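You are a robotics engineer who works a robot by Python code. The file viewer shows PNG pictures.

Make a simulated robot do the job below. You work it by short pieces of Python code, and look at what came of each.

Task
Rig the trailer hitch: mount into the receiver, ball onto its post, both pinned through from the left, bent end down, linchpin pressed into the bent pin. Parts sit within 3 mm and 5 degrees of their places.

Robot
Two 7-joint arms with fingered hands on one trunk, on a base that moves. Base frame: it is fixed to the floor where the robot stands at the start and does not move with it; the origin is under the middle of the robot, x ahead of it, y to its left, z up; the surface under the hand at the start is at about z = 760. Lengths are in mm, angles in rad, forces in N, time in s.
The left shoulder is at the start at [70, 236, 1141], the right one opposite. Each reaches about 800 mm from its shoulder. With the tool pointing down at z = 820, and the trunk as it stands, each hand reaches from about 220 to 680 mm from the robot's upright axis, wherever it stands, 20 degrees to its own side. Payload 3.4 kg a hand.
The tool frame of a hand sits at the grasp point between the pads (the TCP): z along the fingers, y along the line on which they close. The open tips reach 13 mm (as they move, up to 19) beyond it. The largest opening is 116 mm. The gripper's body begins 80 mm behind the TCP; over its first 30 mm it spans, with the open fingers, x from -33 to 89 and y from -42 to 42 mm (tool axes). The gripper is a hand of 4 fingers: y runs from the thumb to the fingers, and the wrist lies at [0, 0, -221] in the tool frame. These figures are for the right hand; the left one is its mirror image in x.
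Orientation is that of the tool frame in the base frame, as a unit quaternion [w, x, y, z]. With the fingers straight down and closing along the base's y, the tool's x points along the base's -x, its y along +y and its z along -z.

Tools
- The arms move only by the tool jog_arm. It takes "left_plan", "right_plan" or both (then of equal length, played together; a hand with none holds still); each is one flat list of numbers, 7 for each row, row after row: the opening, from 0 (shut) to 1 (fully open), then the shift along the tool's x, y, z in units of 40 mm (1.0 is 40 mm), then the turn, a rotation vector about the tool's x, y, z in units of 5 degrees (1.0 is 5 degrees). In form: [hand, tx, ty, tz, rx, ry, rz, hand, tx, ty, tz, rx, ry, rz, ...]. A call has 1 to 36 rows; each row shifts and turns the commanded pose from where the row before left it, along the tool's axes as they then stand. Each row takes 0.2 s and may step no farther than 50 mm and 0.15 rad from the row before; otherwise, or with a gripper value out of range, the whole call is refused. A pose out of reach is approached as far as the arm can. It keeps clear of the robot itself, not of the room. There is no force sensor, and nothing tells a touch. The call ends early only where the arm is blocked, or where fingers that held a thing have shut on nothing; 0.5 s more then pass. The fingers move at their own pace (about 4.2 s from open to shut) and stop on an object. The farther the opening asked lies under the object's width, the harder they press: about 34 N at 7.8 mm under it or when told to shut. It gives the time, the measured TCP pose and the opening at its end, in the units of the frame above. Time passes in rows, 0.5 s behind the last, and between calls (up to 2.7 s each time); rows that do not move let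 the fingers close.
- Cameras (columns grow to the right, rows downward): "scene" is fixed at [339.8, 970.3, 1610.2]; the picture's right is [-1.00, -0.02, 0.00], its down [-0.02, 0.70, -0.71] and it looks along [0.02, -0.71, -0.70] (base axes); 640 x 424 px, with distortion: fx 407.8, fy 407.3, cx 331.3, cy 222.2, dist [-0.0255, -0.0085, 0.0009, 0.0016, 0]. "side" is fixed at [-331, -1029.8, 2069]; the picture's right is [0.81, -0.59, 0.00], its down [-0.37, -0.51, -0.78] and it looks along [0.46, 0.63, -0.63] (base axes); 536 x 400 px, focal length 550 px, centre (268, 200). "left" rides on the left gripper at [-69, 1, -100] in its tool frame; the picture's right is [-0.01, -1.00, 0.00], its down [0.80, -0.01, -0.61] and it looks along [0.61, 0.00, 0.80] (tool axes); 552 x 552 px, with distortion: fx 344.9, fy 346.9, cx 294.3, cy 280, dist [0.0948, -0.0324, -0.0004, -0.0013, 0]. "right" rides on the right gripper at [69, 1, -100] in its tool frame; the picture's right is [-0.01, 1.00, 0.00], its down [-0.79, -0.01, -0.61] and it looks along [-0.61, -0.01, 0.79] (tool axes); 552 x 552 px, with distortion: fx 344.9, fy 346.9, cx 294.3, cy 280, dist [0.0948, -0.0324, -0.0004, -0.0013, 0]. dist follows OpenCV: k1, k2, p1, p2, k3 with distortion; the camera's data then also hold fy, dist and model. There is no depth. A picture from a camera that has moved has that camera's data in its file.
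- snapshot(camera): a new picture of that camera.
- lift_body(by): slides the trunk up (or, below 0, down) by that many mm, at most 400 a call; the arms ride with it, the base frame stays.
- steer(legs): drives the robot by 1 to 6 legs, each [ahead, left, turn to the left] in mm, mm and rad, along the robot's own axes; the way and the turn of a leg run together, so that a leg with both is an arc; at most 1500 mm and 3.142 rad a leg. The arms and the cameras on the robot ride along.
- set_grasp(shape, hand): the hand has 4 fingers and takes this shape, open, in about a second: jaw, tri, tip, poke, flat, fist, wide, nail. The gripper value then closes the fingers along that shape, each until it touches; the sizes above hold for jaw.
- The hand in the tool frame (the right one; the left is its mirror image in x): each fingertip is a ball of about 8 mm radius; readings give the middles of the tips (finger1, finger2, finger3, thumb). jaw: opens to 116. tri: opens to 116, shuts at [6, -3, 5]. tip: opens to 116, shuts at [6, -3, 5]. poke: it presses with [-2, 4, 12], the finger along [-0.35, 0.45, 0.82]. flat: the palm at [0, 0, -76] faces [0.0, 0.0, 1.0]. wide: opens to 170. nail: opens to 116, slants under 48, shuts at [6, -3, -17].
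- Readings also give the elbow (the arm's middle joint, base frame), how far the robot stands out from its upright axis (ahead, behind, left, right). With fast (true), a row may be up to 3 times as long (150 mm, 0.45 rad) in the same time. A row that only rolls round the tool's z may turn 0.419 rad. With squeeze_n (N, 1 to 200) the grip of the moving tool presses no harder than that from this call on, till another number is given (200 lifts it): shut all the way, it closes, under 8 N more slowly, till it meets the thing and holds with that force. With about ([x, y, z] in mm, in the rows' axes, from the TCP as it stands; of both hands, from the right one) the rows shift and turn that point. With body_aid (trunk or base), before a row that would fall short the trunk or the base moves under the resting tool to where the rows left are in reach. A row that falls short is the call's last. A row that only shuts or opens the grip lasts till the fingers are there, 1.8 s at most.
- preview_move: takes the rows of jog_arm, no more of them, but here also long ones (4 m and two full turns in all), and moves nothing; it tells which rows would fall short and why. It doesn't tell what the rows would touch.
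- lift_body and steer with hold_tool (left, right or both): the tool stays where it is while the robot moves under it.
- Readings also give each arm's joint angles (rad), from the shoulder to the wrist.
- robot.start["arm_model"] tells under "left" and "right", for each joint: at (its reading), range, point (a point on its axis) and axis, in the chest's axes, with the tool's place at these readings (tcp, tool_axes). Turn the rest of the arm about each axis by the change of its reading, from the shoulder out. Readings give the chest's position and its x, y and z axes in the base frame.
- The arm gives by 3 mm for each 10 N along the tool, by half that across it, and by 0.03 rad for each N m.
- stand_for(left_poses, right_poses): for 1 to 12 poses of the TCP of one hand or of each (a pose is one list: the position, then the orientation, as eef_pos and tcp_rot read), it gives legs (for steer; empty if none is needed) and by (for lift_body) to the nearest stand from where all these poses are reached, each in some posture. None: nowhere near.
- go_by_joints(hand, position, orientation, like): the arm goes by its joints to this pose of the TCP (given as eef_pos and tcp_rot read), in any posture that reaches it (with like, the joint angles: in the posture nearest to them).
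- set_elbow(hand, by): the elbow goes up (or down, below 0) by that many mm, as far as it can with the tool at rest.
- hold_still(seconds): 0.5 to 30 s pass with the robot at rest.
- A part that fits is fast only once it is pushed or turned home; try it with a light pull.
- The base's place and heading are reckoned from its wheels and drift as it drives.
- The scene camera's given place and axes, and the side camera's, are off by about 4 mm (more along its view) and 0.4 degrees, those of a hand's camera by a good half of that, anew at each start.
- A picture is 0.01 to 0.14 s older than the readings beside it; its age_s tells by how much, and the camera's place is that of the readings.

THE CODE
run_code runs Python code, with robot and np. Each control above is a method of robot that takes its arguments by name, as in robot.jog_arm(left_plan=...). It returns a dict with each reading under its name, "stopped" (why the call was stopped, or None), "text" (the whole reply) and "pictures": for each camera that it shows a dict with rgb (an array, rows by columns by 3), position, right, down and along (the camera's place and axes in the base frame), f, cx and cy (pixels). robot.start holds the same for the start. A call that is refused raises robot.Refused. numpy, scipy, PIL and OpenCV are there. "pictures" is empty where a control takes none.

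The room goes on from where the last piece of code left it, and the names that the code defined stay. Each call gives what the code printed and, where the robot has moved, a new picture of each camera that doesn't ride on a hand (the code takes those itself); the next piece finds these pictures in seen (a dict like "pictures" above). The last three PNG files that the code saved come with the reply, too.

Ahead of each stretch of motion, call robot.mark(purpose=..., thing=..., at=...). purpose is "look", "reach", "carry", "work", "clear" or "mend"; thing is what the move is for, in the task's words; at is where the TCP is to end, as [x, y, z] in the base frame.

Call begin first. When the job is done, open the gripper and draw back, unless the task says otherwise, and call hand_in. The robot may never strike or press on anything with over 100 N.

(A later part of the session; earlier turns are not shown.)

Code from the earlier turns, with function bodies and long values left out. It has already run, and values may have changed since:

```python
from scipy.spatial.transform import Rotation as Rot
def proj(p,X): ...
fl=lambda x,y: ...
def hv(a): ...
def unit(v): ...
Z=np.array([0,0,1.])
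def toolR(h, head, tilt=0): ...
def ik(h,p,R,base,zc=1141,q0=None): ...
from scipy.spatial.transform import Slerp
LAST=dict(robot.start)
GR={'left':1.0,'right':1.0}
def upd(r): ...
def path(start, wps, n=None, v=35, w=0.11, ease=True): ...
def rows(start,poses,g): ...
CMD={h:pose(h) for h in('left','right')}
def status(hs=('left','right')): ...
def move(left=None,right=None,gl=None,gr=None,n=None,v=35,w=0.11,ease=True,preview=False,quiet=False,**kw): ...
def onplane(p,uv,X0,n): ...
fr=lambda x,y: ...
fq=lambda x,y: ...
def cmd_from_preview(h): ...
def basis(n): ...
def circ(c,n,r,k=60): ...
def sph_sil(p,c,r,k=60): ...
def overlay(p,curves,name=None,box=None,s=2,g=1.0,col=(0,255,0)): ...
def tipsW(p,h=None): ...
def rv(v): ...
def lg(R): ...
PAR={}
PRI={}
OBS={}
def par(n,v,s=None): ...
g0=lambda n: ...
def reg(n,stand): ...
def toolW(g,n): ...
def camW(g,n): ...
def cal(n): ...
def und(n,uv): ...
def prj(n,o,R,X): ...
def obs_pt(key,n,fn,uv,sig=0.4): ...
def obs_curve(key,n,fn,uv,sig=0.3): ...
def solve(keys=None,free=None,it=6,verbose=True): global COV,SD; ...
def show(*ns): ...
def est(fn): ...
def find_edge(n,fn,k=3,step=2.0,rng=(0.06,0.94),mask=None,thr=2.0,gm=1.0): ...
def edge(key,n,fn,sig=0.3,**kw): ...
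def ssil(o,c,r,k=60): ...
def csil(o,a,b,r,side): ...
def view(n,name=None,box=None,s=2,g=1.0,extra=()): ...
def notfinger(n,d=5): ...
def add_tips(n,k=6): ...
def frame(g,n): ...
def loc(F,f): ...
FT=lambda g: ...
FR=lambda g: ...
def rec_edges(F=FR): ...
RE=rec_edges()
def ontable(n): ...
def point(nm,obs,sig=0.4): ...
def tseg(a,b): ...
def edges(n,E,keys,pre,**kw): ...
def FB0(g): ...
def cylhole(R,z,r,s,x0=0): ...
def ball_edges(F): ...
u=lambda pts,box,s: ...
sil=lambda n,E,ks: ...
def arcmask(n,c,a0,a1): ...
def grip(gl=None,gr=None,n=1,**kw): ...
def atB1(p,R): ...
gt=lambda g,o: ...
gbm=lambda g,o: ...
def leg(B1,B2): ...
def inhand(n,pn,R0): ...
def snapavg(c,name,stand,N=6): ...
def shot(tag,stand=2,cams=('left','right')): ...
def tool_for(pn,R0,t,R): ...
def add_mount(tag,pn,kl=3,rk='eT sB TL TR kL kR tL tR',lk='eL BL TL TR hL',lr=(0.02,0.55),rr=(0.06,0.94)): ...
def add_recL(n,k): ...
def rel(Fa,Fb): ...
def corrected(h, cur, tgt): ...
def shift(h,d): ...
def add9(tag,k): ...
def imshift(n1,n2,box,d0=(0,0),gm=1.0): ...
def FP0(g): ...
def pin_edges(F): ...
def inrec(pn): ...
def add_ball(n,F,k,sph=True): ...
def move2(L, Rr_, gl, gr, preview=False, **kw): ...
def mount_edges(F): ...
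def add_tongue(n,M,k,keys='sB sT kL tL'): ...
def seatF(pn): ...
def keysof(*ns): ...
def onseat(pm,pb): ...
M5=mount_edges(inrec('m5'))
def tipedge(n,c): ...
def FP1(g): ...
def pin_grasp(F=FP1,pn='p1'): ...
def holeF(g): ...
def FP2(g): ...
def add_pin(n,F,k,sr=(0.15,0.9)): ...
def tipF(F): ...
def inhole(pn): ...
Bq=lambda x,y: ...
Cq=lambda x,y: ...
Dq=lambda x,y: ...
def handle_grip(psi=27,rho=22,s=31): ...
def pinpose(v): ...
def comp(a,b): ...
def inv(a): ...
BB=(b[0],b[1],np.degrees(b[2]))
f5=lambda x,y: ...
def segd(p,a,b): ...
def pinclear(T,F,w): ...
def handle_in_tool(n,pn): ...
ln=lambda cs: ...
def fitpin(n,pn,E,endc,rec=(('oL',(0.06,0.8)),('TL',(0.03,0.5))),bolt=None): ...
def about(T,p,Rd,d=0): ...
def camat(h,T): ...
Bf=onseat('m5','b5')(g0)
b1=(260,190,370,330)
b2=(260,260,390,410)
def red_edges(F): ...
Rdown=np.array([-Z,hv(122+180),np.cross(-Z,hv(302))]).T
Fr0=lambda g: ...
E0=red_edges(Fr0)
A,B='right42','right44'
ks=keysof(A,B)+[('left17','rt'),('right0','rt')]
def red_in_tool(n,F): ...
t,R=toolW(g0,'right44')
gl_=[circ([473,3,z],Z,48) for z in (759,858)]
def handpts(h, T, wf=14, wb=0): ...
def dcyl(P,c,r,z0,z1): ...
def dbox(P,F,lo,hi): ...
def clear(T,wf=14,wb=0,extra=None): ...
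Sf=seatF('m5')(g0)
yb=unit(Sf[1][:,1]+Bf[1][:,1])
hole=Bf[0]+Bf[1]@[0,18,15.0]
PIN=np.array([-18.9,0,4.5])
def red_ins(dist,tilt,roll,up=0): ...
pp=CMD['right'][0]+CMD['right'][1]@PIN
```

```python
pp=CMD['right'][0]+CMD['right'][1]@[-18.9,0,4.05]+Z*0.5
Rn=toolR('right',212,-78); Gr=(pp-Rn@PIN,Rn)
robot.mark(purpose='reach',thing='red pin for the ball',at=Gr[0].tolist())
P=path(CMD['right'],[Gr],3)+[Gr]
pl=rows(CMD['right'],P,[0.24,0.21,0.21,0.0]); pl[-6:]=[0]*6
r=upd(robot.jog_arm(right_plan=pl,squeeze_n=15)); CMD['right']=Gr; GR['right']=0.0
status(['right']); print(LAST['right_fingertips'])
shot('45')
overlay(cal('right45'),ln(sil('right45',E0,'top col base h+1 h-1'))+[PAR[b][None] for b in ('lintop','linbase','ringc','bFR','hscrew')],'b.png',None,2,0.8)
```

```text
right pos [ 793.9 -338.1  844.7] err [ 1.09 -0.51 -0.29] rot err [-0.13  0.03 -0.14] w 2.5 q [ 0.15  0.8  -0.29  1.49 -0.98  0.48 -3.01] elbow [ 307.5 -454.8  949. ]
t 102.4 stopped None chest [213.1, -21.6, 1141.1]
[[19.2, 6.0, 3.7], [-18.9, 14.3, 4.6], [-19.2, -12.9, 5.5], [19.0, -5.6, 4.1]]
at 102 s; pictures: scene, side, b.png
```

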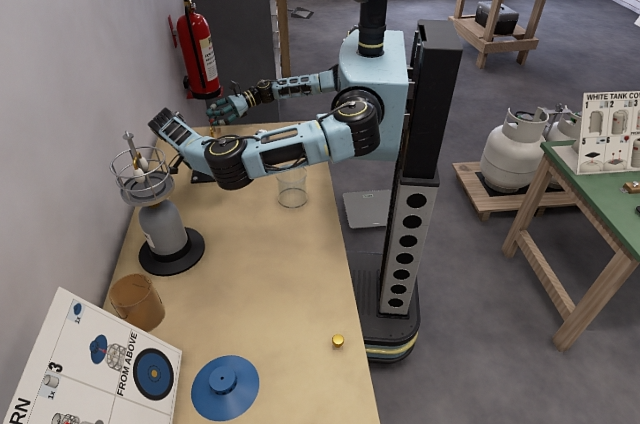

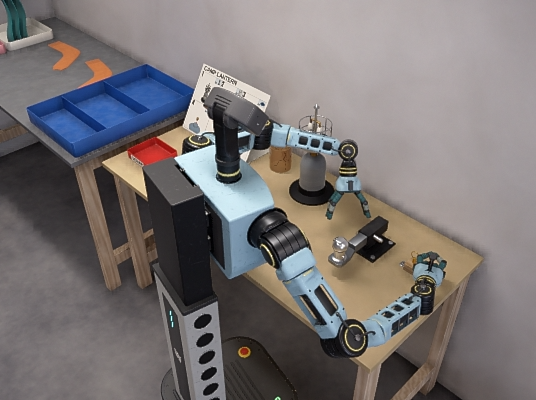

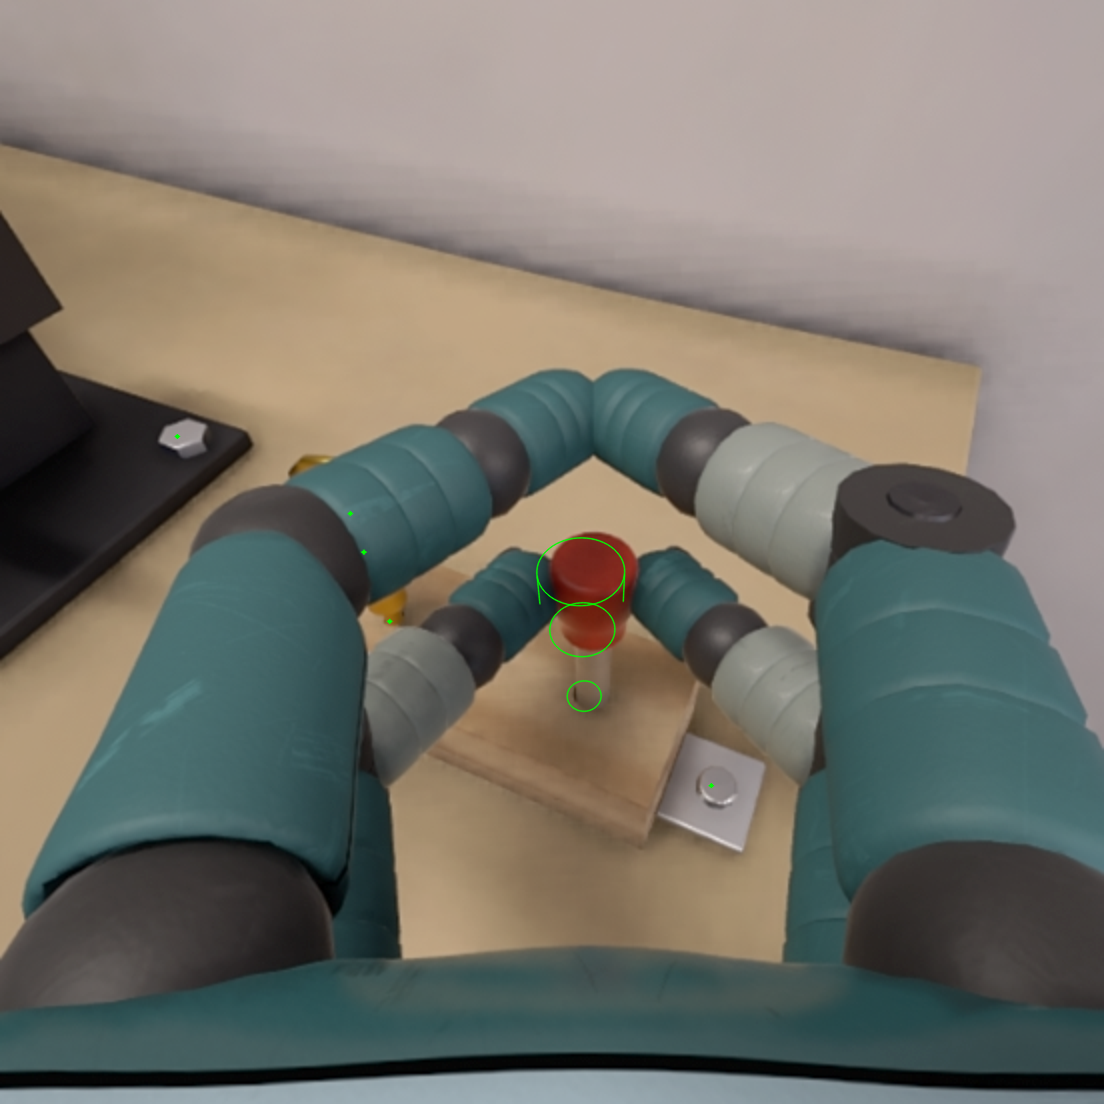

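```python
dpin=Rn.T@(-Z); ex=np.array([[*(PIN+dpin*s),4] for s in np.linspace(10,62,6)])
Tend=red_ins(78,12,15,14)
sl=Slerp([0,1],Rot.from_matrix([Rn,Tend[1]]))
def atpinch(p,R): return np.array(p,float)-R@PIN,R
W0=(CMD['right'][0]+Z*36,Rn)
W=[atpinch([770,-315,905],sl(0.14).as_matrix()),atpinch([650,-190,955],sl(0.62).as_matrix()),atpinch([574,-66,925],sl(0.96).as_matrix()),Tend]
P=[(CMD['right'][0]+Z*d,Rn) for d in (4,12,23,36)]+path(W0,W,20)
q=np.array(LAST['right_joint angles'])
for w in P:
    r=ik('right',*w,BB,1141,q); q=r[1]; print(w[0].round(),r[0],r[1],r[3],clear(w,extra=ex))
print(robot.preview_move(right_plan=rows(CMD['right'],P,0.0))['text'])
```

```text
[ 793. -338.  849.] 0.0 [ 0.09  0.47  0.08  1.49 -1.49  0.78 -2.83] [ 312. -387.  902.] {'glass': 358, 'ball': 195, 'rec': 159, 'table': 5, 'left': 225}
[ 793. -338.  857.] 0.0 [ 0.09  0.49  0.07  1.51 -1.49  0.77 -2.8 ] [ 310. -392.  904.] {'glass': 358, 'ball': 195, 'rec': 159, 'table': 13, 'left': 226}
[ 793. -338.  868.] 0.0 [ 0.09  0.52  0.06  1.55 -1.49  0.75 -2.75] [ 309. -398.  908.] {'glass': 358, 'ball': 196, 'rec': 159, 'table': 24, 'left': 226}
[ 793. -338.  881.] 0.0 [ 0.09  0.55  0.05  1.58 -1.49  0.74 -2.7 ] [ 308. -407.  913.] {'glass': 358, 'ball': 198, 'rec': 159, 'table': 37, 'left': 226}
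[ 790. -334.  889.] 0.0 [ 0.1   0.63  0.    1.62 -1.49  0.72 -2.64] [ 307. -423.  924.] {'glass': 355, 'ball': 194, 'rec': 158, 'table': 45, 'left': 226}
[ 783. -325.  906.] 0.0 [ 0.13  0.79 -0.1   1.69 -1.49  0.7  -2.52] [ 308. -454.  952.] {'glass': 348, 'ball': 185, 'rec': 155, 'table': 62, 'left': 225}
[ 774. -314.  922.] 0.0 [ 0.2   0.96 -0.23  1.76 -1.47  0.7  -2.41] [ 314. -482.  988.] {'glass': 338, 'ball': 175, 'rec': 153, 'table': 79, 'left': 219}
[ 763. -301.  931.] 0.0 [ 0.33  1.09 -0.38  1.81 -1.46  0.71 -2.33] [ 321. -500. 1021.] {'glass': 326, 'ball': 162, 'rec': 148, 'table': 90, 'left': 207}
[ 750. -287.  939.] 0.0 [ 0.52  1.19 -0.59  1.86 -1.45  0.74 -2.26] [ 330. -512. 1053.] {'glass': 313, 'ball': 149, 'rec': 141, 'table': 101, 'left': 196}
[ 736. -271.  946.] 0.0 [ 0.77  1.24 -0.83  1.91 -1.45  0.8  -2.2 ] [ 340. -517. 1078.] {'glass': 299, 'ball': 136, 'rec': 131, 'table': 111, 'left': 185}
[ 721. -255.  952.] 0.0 [ 0.98  1.24 -1.01  1.95 -1.48  0.89 -2.14] [ 352. -516. 1093.] {'glass': 284, 'ball': 122, 'rec': 122, 'table': 122, 'left': 176}
[ 706. -238.  957.] 0.0 [ 1.15  1.21 -1.13  1.98 -1.5   1.   -2.09] [ 365. -513. 1104.] {'glass': 268, 'ball': 109, 'rec': 113, 'table': 131, 'left': 169}
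[ 690. -220.  961.] 0.0 [ 1.3   1.17 -1.25  2.01 -1.5   1.11 -2.04] [ 382. -508. 1114.] {'glass': 250, 'ball': 98, 'rec': 106, 'table': 141, 'left': 162}
[ 675. -202.  964.] 0.0 [ 1.43  1.1  -1.36  2.02 -1.49  1.2  -2.  ] [ 401. -499. 1127.] {'glass': 232, 'ball': 87, 'rec': 100, 'table': 149, 'left': 156}
[ 660. -183.  965.] 0.0 [ 1.55  1.01 -1.46  2.02 -1.47  1.28 -1.96] [ 422. -487. 1141.] {'glass': 215, 'ball': 71, 'rec': 95, 'table': 157, 'left': 149}
[ 645. -163.  965.] 0.0 [ 1.65  0.91 -1.55  2.01 -1.43  1.34 -1.93] [ 444. -469. 1158.] {'glass': 197, 'ball': 57, 'rec': 92, 'table': 163, 'left': 143}
[ 630. -140.  963.] 0.0 [ 1.73  0.78 -1.63  1.98 -1.39  1.38 -1.89] [ 467. -445. 1174.] {'glass': 172, 'ball': 44, 'rec': 84, 'table': 167, 'left': 127}
[ 614. -114.  958.] 0.0 [ 1.79  0.64 -1.7   1.94 -1.33  1.41 -1.87] [ 489. -414. 1191.] {'glass': 145, 'ball': 36, 'rec': 77, 'table': 168, 'left': 110}
[599. -89. 951.] 0.0 [ 1.83  0.49 -1.76  1.88 -1.27  1.44 -1.86] [ 508. -378. 1203.] {'glass': 120, 'ball': 23, 'rec': 74, 'table': 168, 'left': 91}
[585. -67. 942.] 0.0 [ 1.85  0.34 -1.8   1.8  -1.21  1.47 -1.87] [ 521. -339. 1210.] {'glass': 96, 'ball': 15, 'rec': 74, 'table': 166, 'left': 74}
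[575. -50. 931.] 0.0 [ 1.85  0.2  -1.84  1.71 -1.17  1.52 -1.9 ] [ 530. -303. 1210.] {'glass': 76, 'ball': 13, 'rec': 71, 'table': 155, 'left': 61}
[567. -41. 910.] 0.0 [ 1.8   0.12 -1.86  1.65 -1.18  1.54 -1.91] [ 536. -281. 1197.] {'glass': 53, 'ball': 4, 'rec': 57, 'table': 133, 'left': 46}
[563. -35. 877.] 0.0 [ 1.71  0.07 -1.87  1.61 -1.25  1.54 -1.91] [ 541. -269. 1172.] {'glass': 28, 'ball': 4, 'rec': 38, 'table': 100, 'left': 38}
[561. -33. 859.] 0.0 [ 1.66  0.05 -1.88  1.58 -1.29  1.54 -1.91] [ 542. -263. 1157.] {'glass': 19, 'ball': 12, 'rec': 35, 'table': 82, 'left': 37}
every row is in reach
right fingertips at the last pose, as now bent (base frame): [[563.0, -15.0, 850.0], [577.0, -51.0, 854.0], [552.0, -54.0, 861.0], [552.0, -16.0, 853.0]]
at 102 s; pictures: scene, side
```

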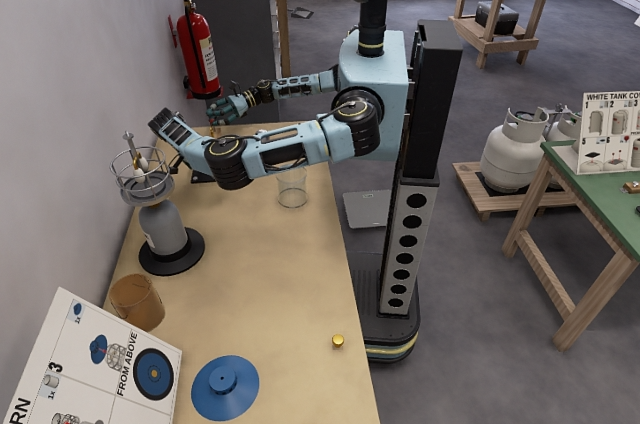

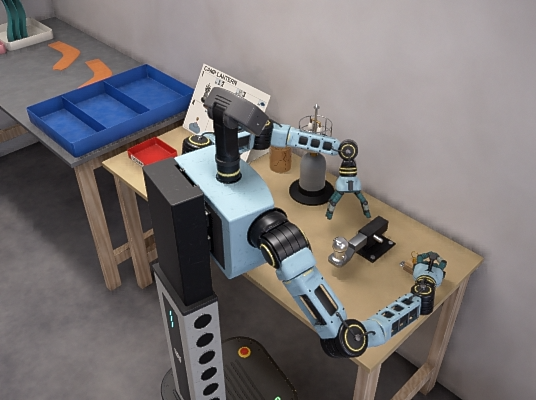

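```python
Tend=red_ins(80,12,15,16)
W=[atpinch([770,-315,905],sl(0.14).as_matrix()),atpinch([650,-180,955],sl(0.62).as_matrix()),atpinch([575,-50,922],sl(0.97).as_matrix()),Tend]
P=[(CMD['right'][0]+Z*d,Rn) for d in (4,12,23,36)]+path(W0,W,20)
print([clear(w,extra=ex) for w in P[-7:]])
robot.mark(purpose='carry',thing='red pin for the ball',at=Tend[0].tolist())
r=upd(robot.jog_arm(right_plan=rows(CMD['right'],P,0.0)))
if r['stopped']: print(r['text']); CMD['right']=cmd_from_preview('right')[:2]
else: CMD['right']=Tend
status(); print(LAST['right_fingertips'])
shot('46')
EB=ball_edges(onseat('m5','b5'))
overlay(cal('left46'),ln(sil('left46',EB,'sp hL fl')),'a.png',None,2,0.8)
overlay(cal('right46'),ln(sil('right46',EB,'sp hL fl')),'b.png',None,2,0.8)
```

```text
[{'glass': 139, 'ball': 32, 'rec': 73, 'table': 168, 'left': 95}, {'glass': 114, 'ball': 21, 'rec': 73, 'table': 168, 'left': 76}, {'glass': 93, 'ball': 20, 'rec': 71, 'table': 165, 'left': 62}, {'glass': 74, 'ball': 22, 'rec': 69, 'table': 154, 'left': 52}, {'glass': 53, 'ball': 14, 'rec': 59, 'table': 134, 'left': 43}, {'glass': 28, 'ball': 8, 'rec': 40, 'table': 102, 'left': 37}, {'glass': 19, 'ball': 14, 'rec': 36, 'table': 84, 'left': 37}]
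left pos [727.8 -22.4 850.9] err [-0.2  2.6  0.9] rot err [ 0.01  0.14 -0.22] w 115.1 q [ 1.38  0.38 -1.55  1.18 -1.27  1.34  0.23] elbow [ 559.4  267.9 1090.9]
right pos [560.1 -31.  861.1] err [-0.85  0.23  0.15] rot err [ 0.04  0.04 -0.19] w 4.8 q [ 1.53  0.07 -1.73  1.57 -1.43  1.68 -1.88] elbow [ 539.1 -268.3 1122.3]
t 107.9 stopped None chest [213.0, -20.4, 1137.9]
[[18.4, 7.5, 3.6], [-18.8, 15.6, 4.5], [-19.1, -13.3, 5.3], [18.7, -6.3, 3.9]]
at 108 s; pictures: scene, side, a.png, b.png
```

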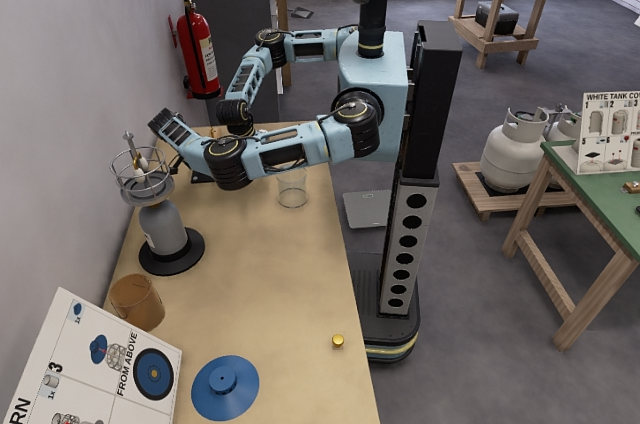

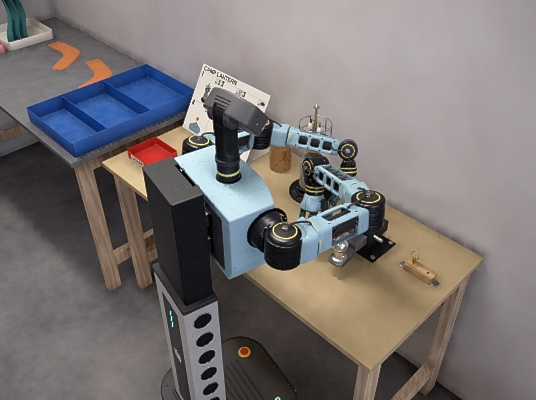

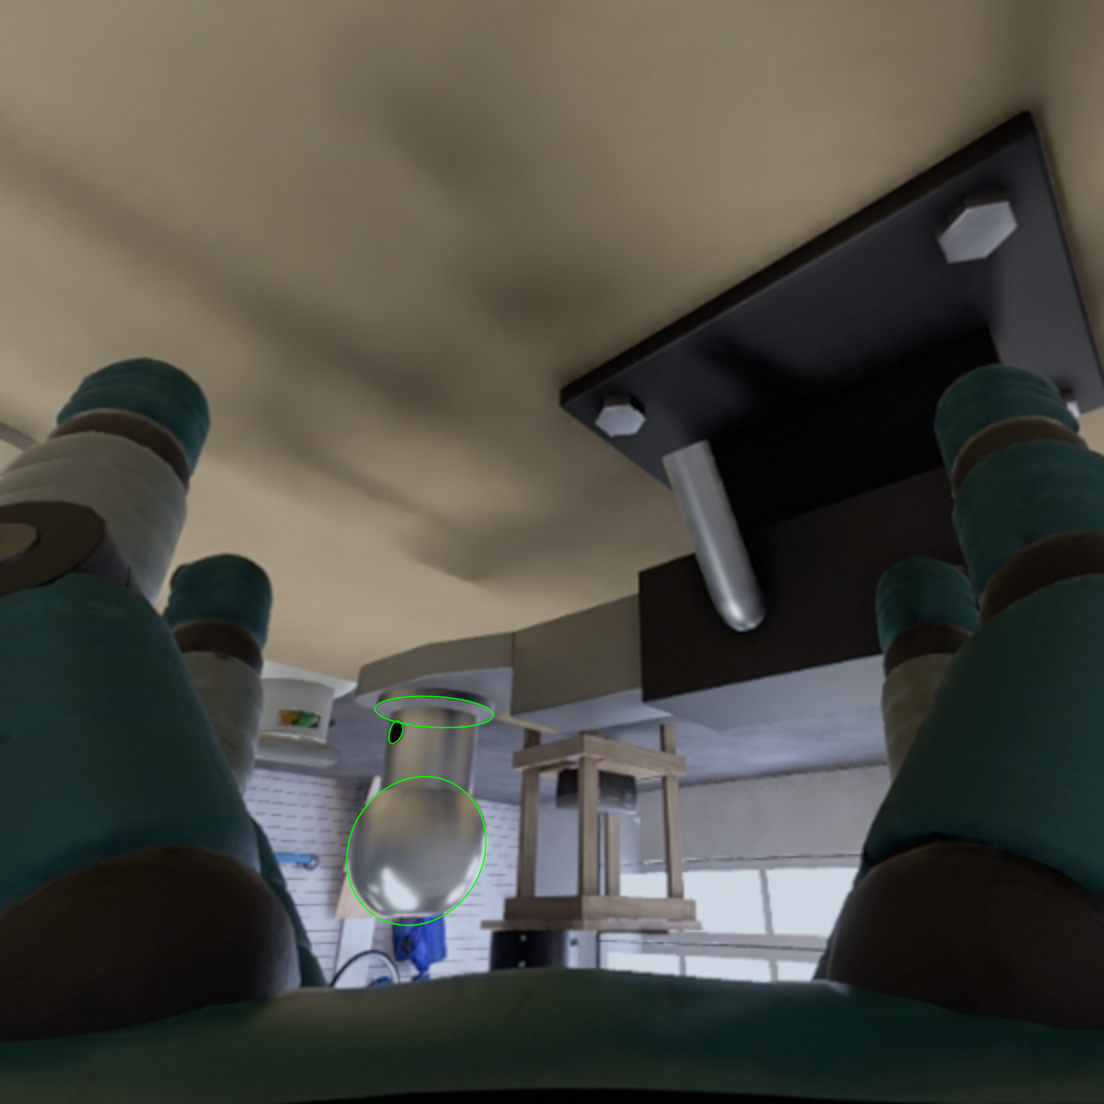

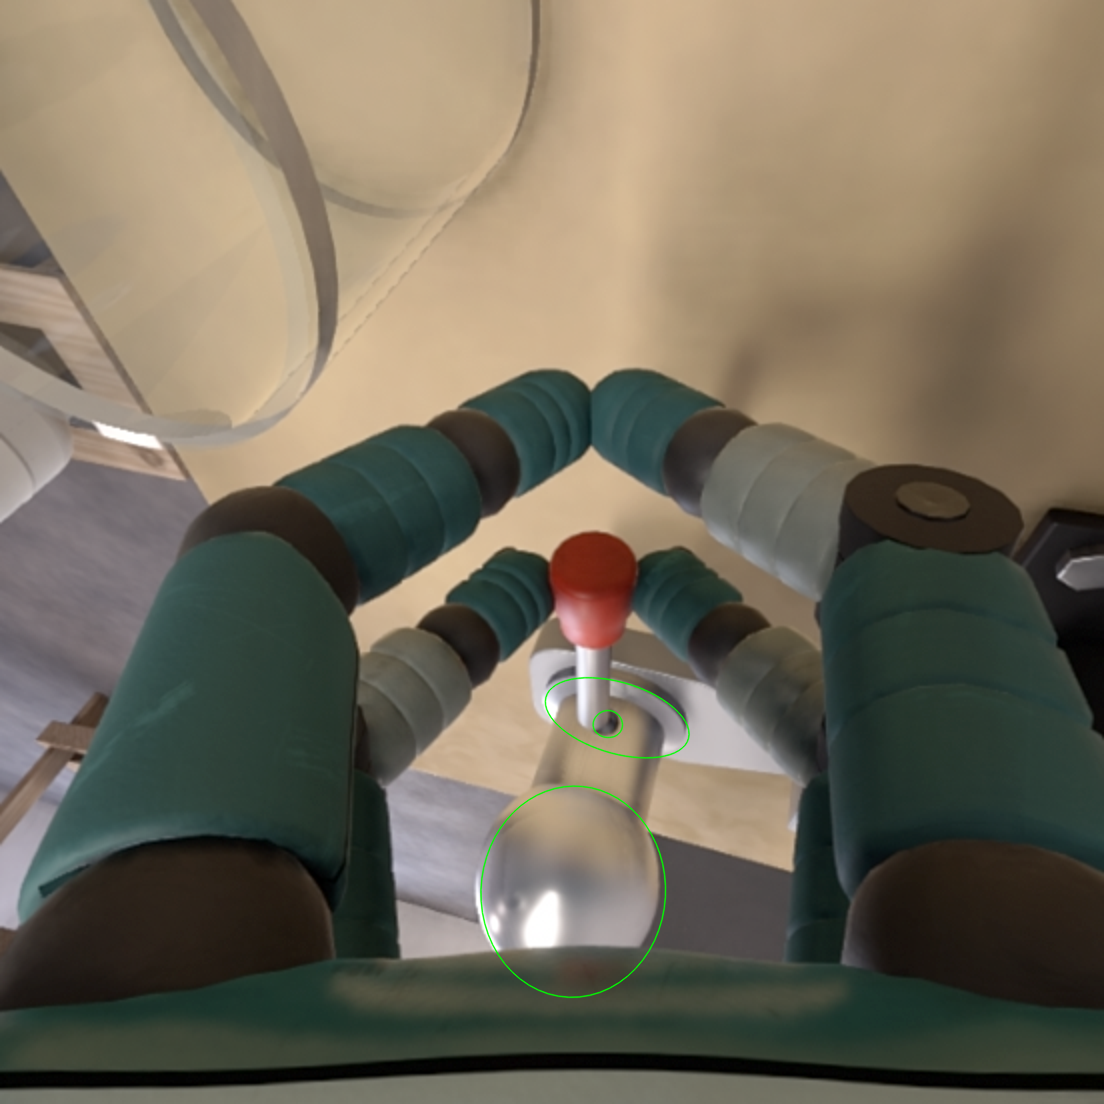

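```python
bl=(120,330,260,420); br=(250,255,360,400)
overlay(cal('left46'),[],'a.png',bl,8,0.8); overlay(cal('right46'),[],'b.png',br,8,1.0)
print(PAR['m5'],PRI['m5'],PAR['b5'],PRI['b5']); print(M5.keys())
```

```text
[95.26  1.03 -1.04 -0.69  0.27 -0.12] (array([94.69,  0.22, -0.87, -0.37,  0.  , -0.09]), array([0.5, 0.5, 0.4, 0.3, 0.3, 0.5])) [-0.15  0.21 -0.    0.01 -0.    0.76] (array([0., 0., 0., 0., 0., 0.]), array([0.4, 0.4, 0.1, 0.1, 0.1, 5. ]))
dict_keys(['eT', 'eB', 'eL', 'eR', 'sT', 'sB', 'TL', 'TR', 'BL', 'BR', 'hL', 'hR', 'pT', 'pB', 'p+1', 'p-1', 'kL', 'tL', 'kR', 'tR', 'tE', 'tLb'])
at 108 s; pictures: a.png, b.png
```

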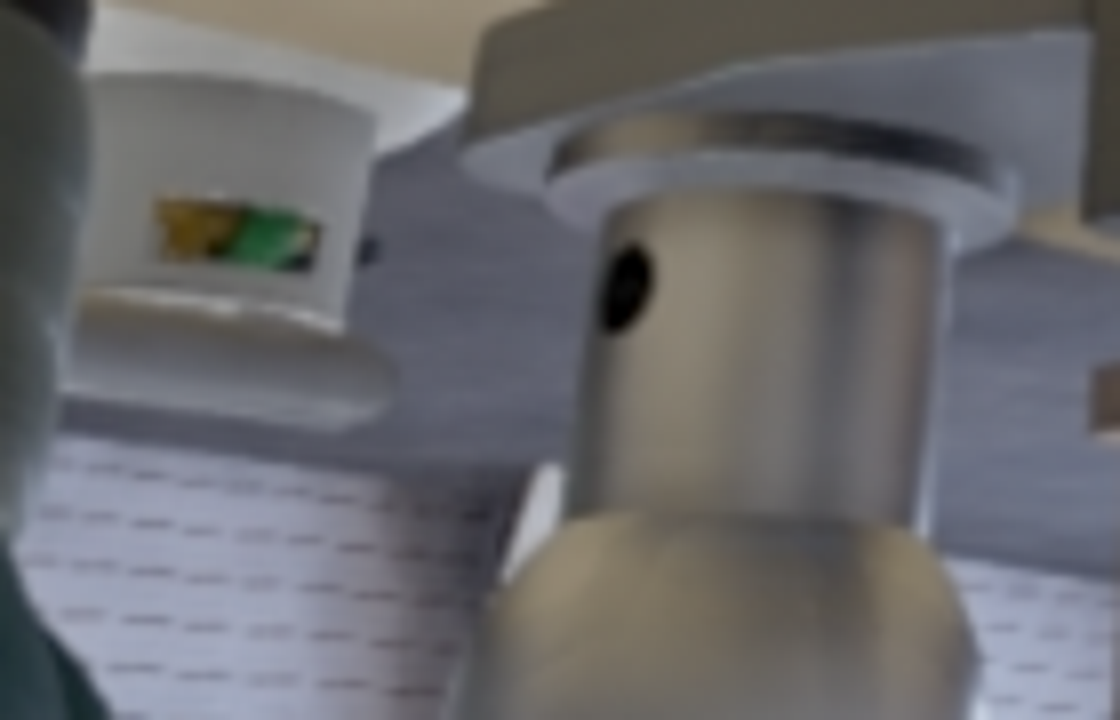

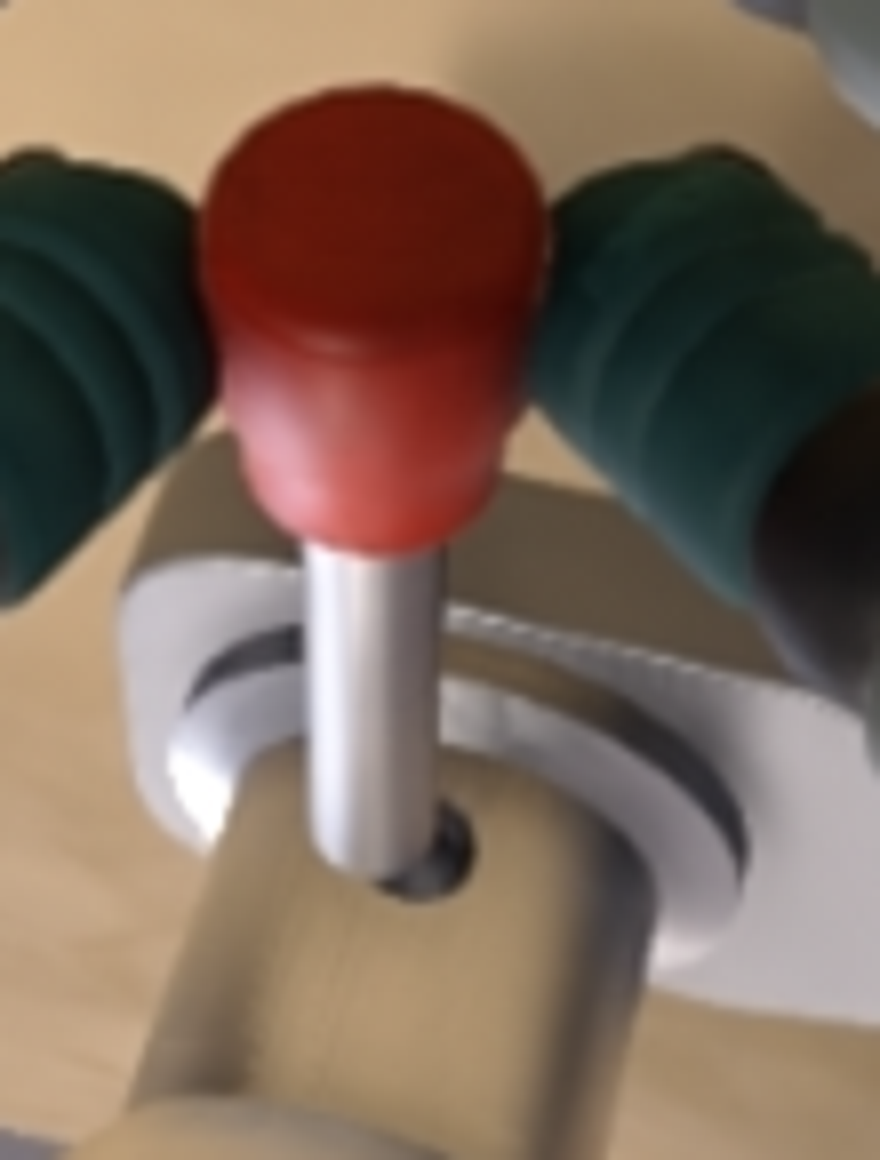

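```python
par('rt',[3.0,2.5],[1,0.6])
def red_edges(F):
    d=lambda g:g('rd'); E={}
    E['top']=loc(F,lambda g:circ([1.0,0,0],[1,0,0],d(g)[0])); E['col']=loc(F,lambda g:circ([d(g)[3]-0.5,0,0],[1,0,0],d(g)[2]))
    hd=loc(F,lambda g:[[1.5,0,0],[d(g)[1],0,0]]); sh=loc(F,lambda g:[[d(g)[3],0,0],[d(g)[5]-g('rt')[0],0,0]])
    for s in (1,-1):
        E['h%+d'%s]=lambda g,o,s=s:csil(o,*hd(g),d(g)[0],s); E['s%+d'%s]=lambda g,o,s=s:csil(o,*sh(g),d(g)[4],s)
    E['tb']=loc(F,lambda g:circ([d(g)[5]-g('rt')[0],0,0],[1,0,0],d(g)[4])); E['tip']=loc(F,lambda g:circ([d(g)[5],0,0],[1,0,0],g('rt')[1]))
    return E
Rr0=np.array([dpin,[0,1,0],np.cross(dpin,[0,1,0])]).T
par('rh',[*(PIN-dpin*8),0,0,0],[1.5,1,1.5,1e-4,3,3])
A,B='left46','right46'; Fh=inhand(B,'rh',Rr0); Eh=red_edges(Fh)
def side(n,E,uv):
    p=cal(n); return min(('s+1','s-1'),key=lambda k:segd(np.mean(uv,0),*proj(p,E[k](g0,p['position']))))
def two(n,E,a,b):
    p=cal(n); m={k:proj(p,E[k](g0,p['position'])).mean(0) for k in ('s+1','s-1')}
    d=proj(p,E['s+1'](g0,p['position'])); t=unit(d[1]-d[0]); nn=np.array([-t[1],t[0]])
    if ((m['s+1']-m['s-1'])@nn)*((np.mean(a,0)-np.mean(b,0))@nn)<0: a,b=b,a
    obs_curve('es+1',n,E['s+1'],a,0.4); obs_curve('es-1',n,E['s-1'],b,0.4)
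obs_curve('top',B,Eh['top'],u([(200,245),(222,165),(290,105),(375,86),(460,105),(528,165),(550,240)],br,8),0.3)
obs_curve('col',B,Eh['col'],u([(248,485),(285,530),(330,553),(375,560),(420,553),(462,530),(500,480)],br,8),0.4)
two(B,Eh,u([(304,590),(307,700),(311,820)],br,8),u([(446,580),(441,700),(436,820)],br,8))
obs_curve('tb',B,Eh['tb'],u([(322,855),(345,875),(375,881),(405,872),(428,852)],br,8),0.5)
two(A,Eh,u([(100,303),(200,315),(330,335)],bl,8),u([(90,397),(200,413),(320,431)],bl,8))
obs_curve('tip',A,Eh['tip'],u([(398,375),(396,395),(386,412)],bl,8),0.6)
par('b6',PAR['b5'],[0.4,0.4,0.1,0.1,0.1,3]); par('m6',PAR['m5'],[0.3,0.5,0.3,0.3,0.2,0.3]); EB=ball_edges(onseat('m6','b6'))
def regleft(n):
    nf=notfinger(n,4)
    edge('roL',n,RE['oL'],k=3); edge('rTL',n,RE['TL'],k=3,rng=(0.03,0.55)); edge('rBL',n,RE['BL'],k=3,rng=(0.02,0.17))
regleft(A); point('bFL',[(A,fl(979,231))],0.6); point('bNL',[(A,fl(622,420))],0.6)
def ballobs(n,EB,Fb,hole=True,mask=None,sparc=(180,360),k=3):
    c=Fb(g0)[0]+[0,0,54.7]
    edge('bsp',n,EB['sp'],k=k+1,rng=(0,1),mask=lambda q:any(arcmask(n,c[None],*a)(q) for a in sparc),sig=0.5)
    if hole: edge('bhL',n,EB['hL'],k=2,rng=(0,1),step=1.2,mask=mask)
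Fb6=onseat('m6','b6')
ballobs(A,EB,Fb6,sparc=[(150,225),(290,400)])
ballobs(B,EB,Fb6,hole=False,sparc=[(125,205),(335,395)])
obs_curve('bhL',B,EB['hL'],u([(445,803),(468,822),(477,850),(466,882),(440,899),(410,900),(385,889)],br,8),0.3)
obs_curve('bfl',B,EB['fl'],u([(168,760),(190,712),(235,678),(295,664),(450,678),(560,712),(660,775),(725,845),(738,905),(700,962)],br,8),0.5)
fr=['rh','rd','rt','b6','m6','v_'+A,'v_'+B]
for n in (A,B): PRI['v_'+n][1][:]=[0.7,0.7,0.7,0.15,0.15,0.15]
ks=keysof(A,B)+[k for k in keysof('right42','right44')]
solve(ks,fr+['r0'])
for k in fr: print(k,PAR[k],SD[k])
view(A,'a.png',(120,330,260,470),7,0.8,extra=ln(sil(A,Eh,'tb')+sil(A,EB,'fl n+1 n-1'))); view(B,'b.png',(230,255,360,480),5,1.0,extra=ln(sil(B,Eh,'tip')+sil(B,EB,'n+1 n-1')))
```

```text
Traceback (most recent call last):
  File "code101", line 43, in <module>
    solve(ks,fr+['r0'])
    ~~~~~^^^^^^^^^^^^^^
  File "code13", line 49, in solve
    for k in keys: g=G(PAR); OBS[k]['f'](g); deps[k]=[n for n in g.used if free is None or n in free]
                     ~^^^^^
TypeError: 'tuple' object is not callable
at 108 s; pictures: none, as the robot has not moved
```

```python
print(type(g0), g0)
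class G:
    def __init__(s,P): s.P=P; s.used=set()
    def __call__(s,n): s.used.add(n); return s.P[n]
solve(ks,fr+['r0'])
for k in fr: print(k,PAR[k],SD[k])
view(A,'a.png',(120,330,260,470),7,0.8,extra=ln(sil(A,Eh,'tb')+sil(A,EB,'fl n+1 n-1'))); view(B,'b.png',(230,255,360,480),5,1.0,extra=ln(sil(B,Eh,'tip')+sil(B,EB,'n+1 n-1')))
```

```text
<class 'function'> <function <lambda> at 0x7f883c6860c0>
median rms 0.215 worst [(('right46', 'tb'), 2.42), (('right46', 'bsp'), 1.81), (('left46', 'bsp'), 1.1), (('left46', 'tip'), 0.62)]
rh [-10.41   0.31   4.04   0.    -0.29  -0.17] [0.47 0.09 0.67 0.   0.63 0.15]
rd [ 8.31 10.    6.85 20.23  3.89 69.91] [0.07 0.01 0.2  0.47 0.06 0.95]
rt [-0.64  3.35] [0.73 0.58]
b6 [-0.36  0.12 -0.02  0.02  0.    0.66] [0.35 0.38 0.1  0.1  0.1  0.75]
m6 [95.14  0.88 -1.17 -0.63  0.06  0.07] [0.28 0.47 0.28 0.27 0.11 0.17]
v_left46 [ 0.13 -0.4  -0.16  0.1   0.1  -0.  ] [0.25 0.31 0.21 0.13 0.1  0.12]
v_right46 [ 0.57  0.38 -0.22 -0.06 -0.03  0.06] [0.42 0.57 0.39 0.14 0.14 0.14]
at 108 s; pictures: a.png, b.png
```

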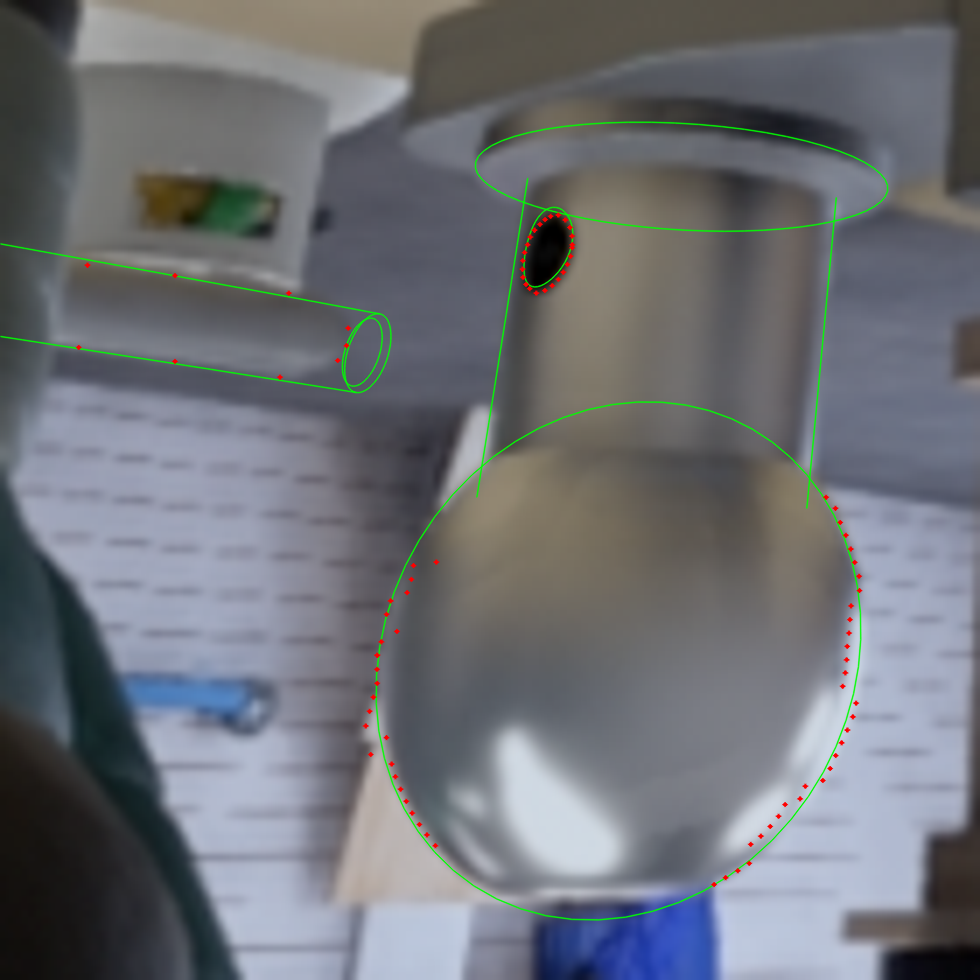

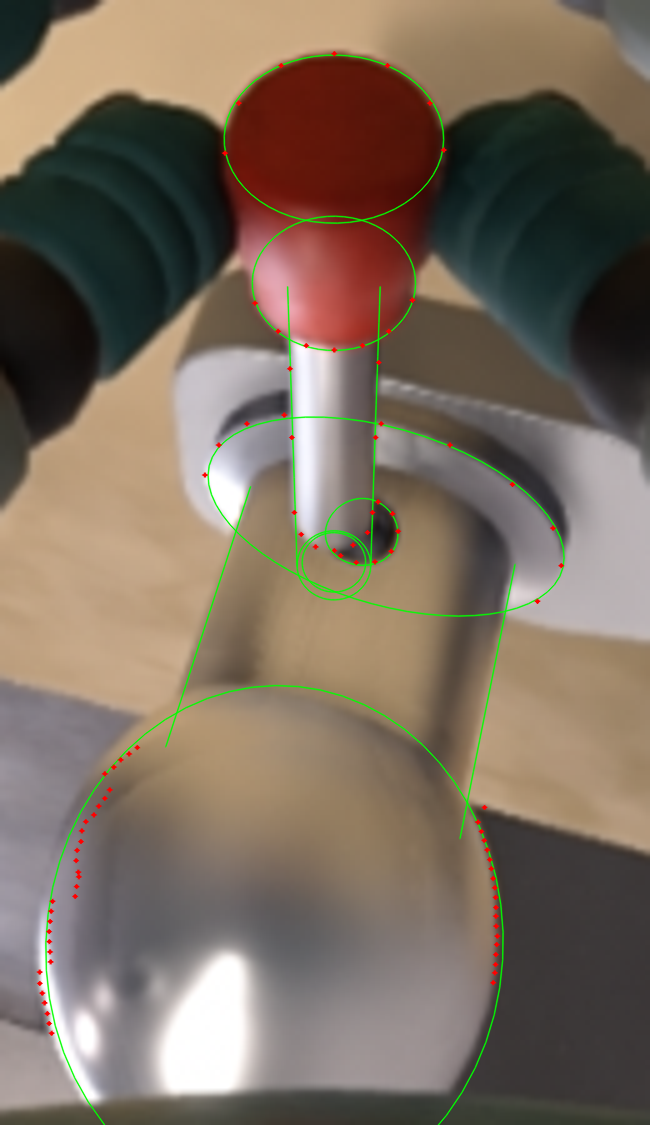

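```python
OBS.pop((A,'bsp')); OBS.pop((B,'bsp'))
PAR['rd'][5]=65; PAR['rt'][:]=[3,2.5]; PRI['rd'][0][5]=66
obs_curve('bfl',A,EB['fl'],u([(546,185),(575,163),(640,150),(740,146),(850,156),(950,180),(1005,203),(1018,222),(985,245),(570,220)],bl,8),0.5)
ks=keysof(A,B,'right42','right44')
solve(ks,fr+['r0'])
for k in fr: print(k,PAR[k],SD[k])
def red_state(Fh,Fb):
    F=Fh(g0); b=Fb(g0); tip=F[0]+F[1][:,0]*PAR['rd'][5]
    print('tip rel. hole (x, out, z)',b[1].T@(tip-b[0])-[0,PAR['bd'][2],PAR['bd'][5]],'head top',b[1].T@(F[0]-b[0])-[0,PAR['bd'][2],PAR['bd'][5]],'dir deg',np.degrees(b[1].T@F[1][:,0])[[0,2]])
red_state(Fh,Fb6)
view(A,'a.png',bl,8,0.8,extra=ln(sil(A,Eh,'tb')+sil(A,EB,'sp n+1 n-1'))); view(B,'b.png',(230,255,360,480),5,1.0,extra=ln(sil(B,Eh,'tip')+sil(B,EB,'sp n+1 n-1')))
```

```text
median rms 0.15 worst []
rh [-10.25   0.33   3.52   0.     1.36  -0.2 ] [0.48 0.09 0.69 0.   0.65 0.14]
rd [ 8.28 10.    6.86 20.4   3.95 66.21] [0.08 0.01 0.2  0.48 0.06 0.95]
rt [3.63 2.65] [0.68 0.56]
b6 [-0.33  0.13 -0.    0.01 -0.01  0.26] [0.36 0.38 0.1  0.1  0.1  0.9 ]
m6 [95.16  0.9  -1.06 -0.71  0.19  0.05] [0.28 0.47 0.28 0.28 0.11 0.17]
v_left46 [ 0.1  -0.45 -0.27  0.05  0.01 -0.02] [0.26 0.3  0.21 0.13 0.1  0.12]
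v_right46 [ 0.81 -0.09  0.39 -0.   -0.    0.08] [0.44 0.59 0.4  0.14 0.15 0.14]
tip rel. hole (x, out, z) [ 0.06 23.39 13.11] head top [ 1.02 89.56 15.32] dir deg [-0.84 -1.92]
at 108 s; pictures: a.png, b.png
```

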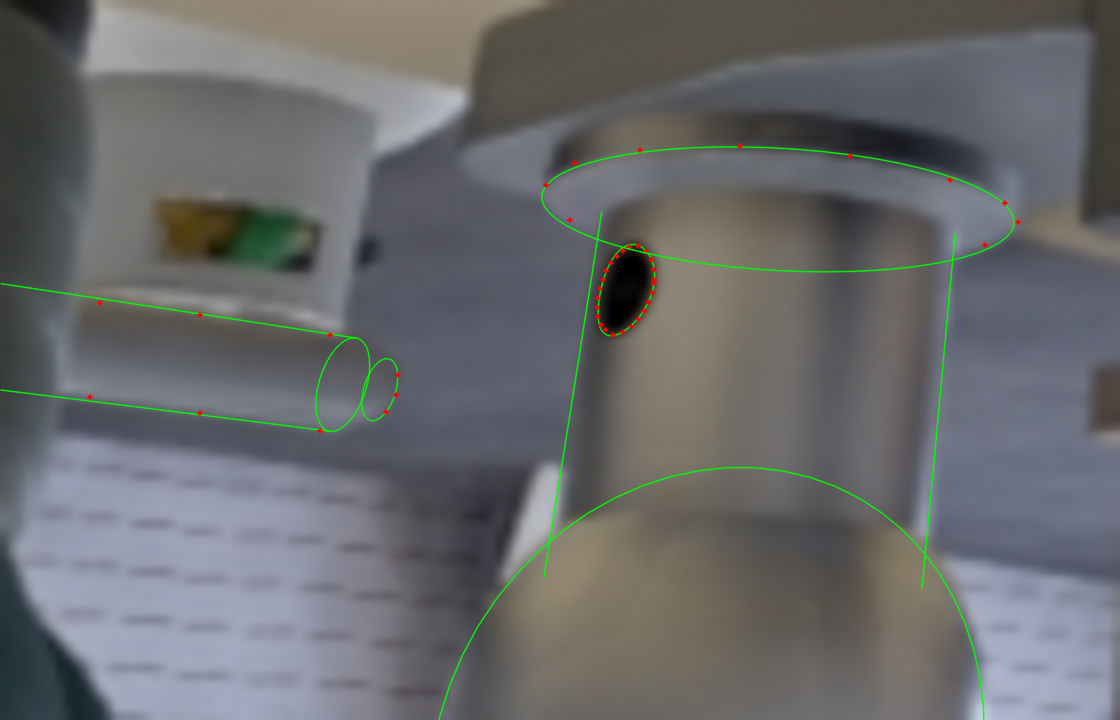

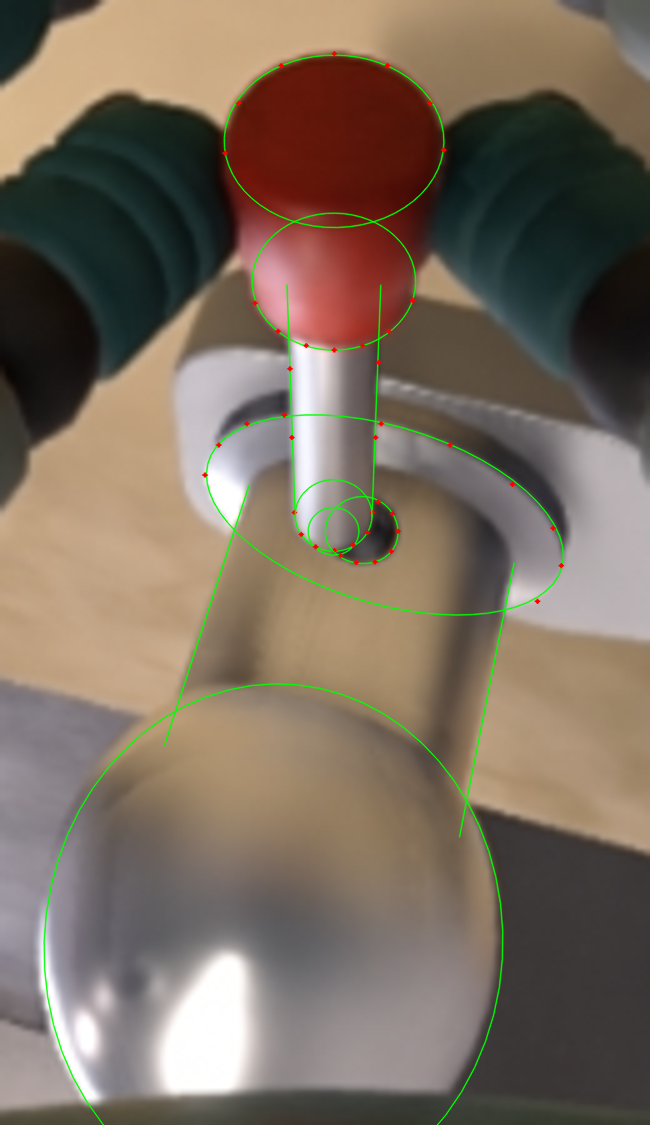

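```python
def red_target(Fh,Fb,out,dx=0,dz=0):
    F=Fh(g0); b=Fb(g0); d=-b[1][:,1]
    D=Rot.align_vectors([d],[F[1][:,0]])[0].as_matrix()
    return corrected('right',F,(b[0]+b[1]@[dx,PAR['bd'][2]+out+PAR['rd'][5],PAR['bd'][5]+dz],D@F[1]))
T=red_target(Fh,Fb6,2.5)
print([clear(w) for w in path(CMD['right'],[T],4)])
robot.mark(purpose='carry',thing='red pin for the ball',at=T[0].tolist())
r=move(right=[T],n=4); print(LAST['right_fingertips'])
shot('47'); A,B='left47','right47'
for n in (A,B): PRI['v_'+n][1][:]=[0.7,0.7,0.7,0.15,0.15,0.15]; PAR['v_'+n][:]=PAR['v_'+n[:-2]+'46']
par('rh2',PAR['rh'],[0.2,0.2,0.2,1e-4,0.7,0.3]); Fh2=inhand(B,'rh2',Rr0); Eh2=red_edges(Fh2)
overlay(cal(A),ln(sil(A,Eh2,'s+1 s-1 tip')+sil(A,EB,'hL')),'a.png',bl,8,0.8); overlay(cal(B),ln(sil(B,Eh2,'top tb')+sil(B,EB,'hL fl')),'b.png',br,8,1.0)
```

```text
[{'glass': 19, 'ball': 64, 'rec': 70, 'table': 81, 'left': 37}, {'glass': 17, 'ball': 55, 'rec': 63, 'table': 76, 'left': 38}, {'glass': 17, 'ball': 47, 'rec': 57, 'table': 70, 'left': 39}, {'glass': 16, 'ball': 43, 'rec': 53, 'table': 68, 'left': 39}]
right pos [563.5 -51.5 846.2] err [0.62 0.67 0.66] rot err [ 0.01 -0.   -0.18] w 4.8 q [ 1.51  0.11 -1.77  1.6  -1.46  1.68 -1.9 ] elbow [ 536.4 -280.6 1119.7]
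t 109.4 stopped None chest [213.1, -20.3, 1137.9]
[[18.4, 7.5, 3.6], [-18.8, 15.6, 4.5], [-19.1, -13.3, 5.3], [18.7, -6.3, 3.9]]
at 109 s; pictures: scene, side, a.png, b.png
```

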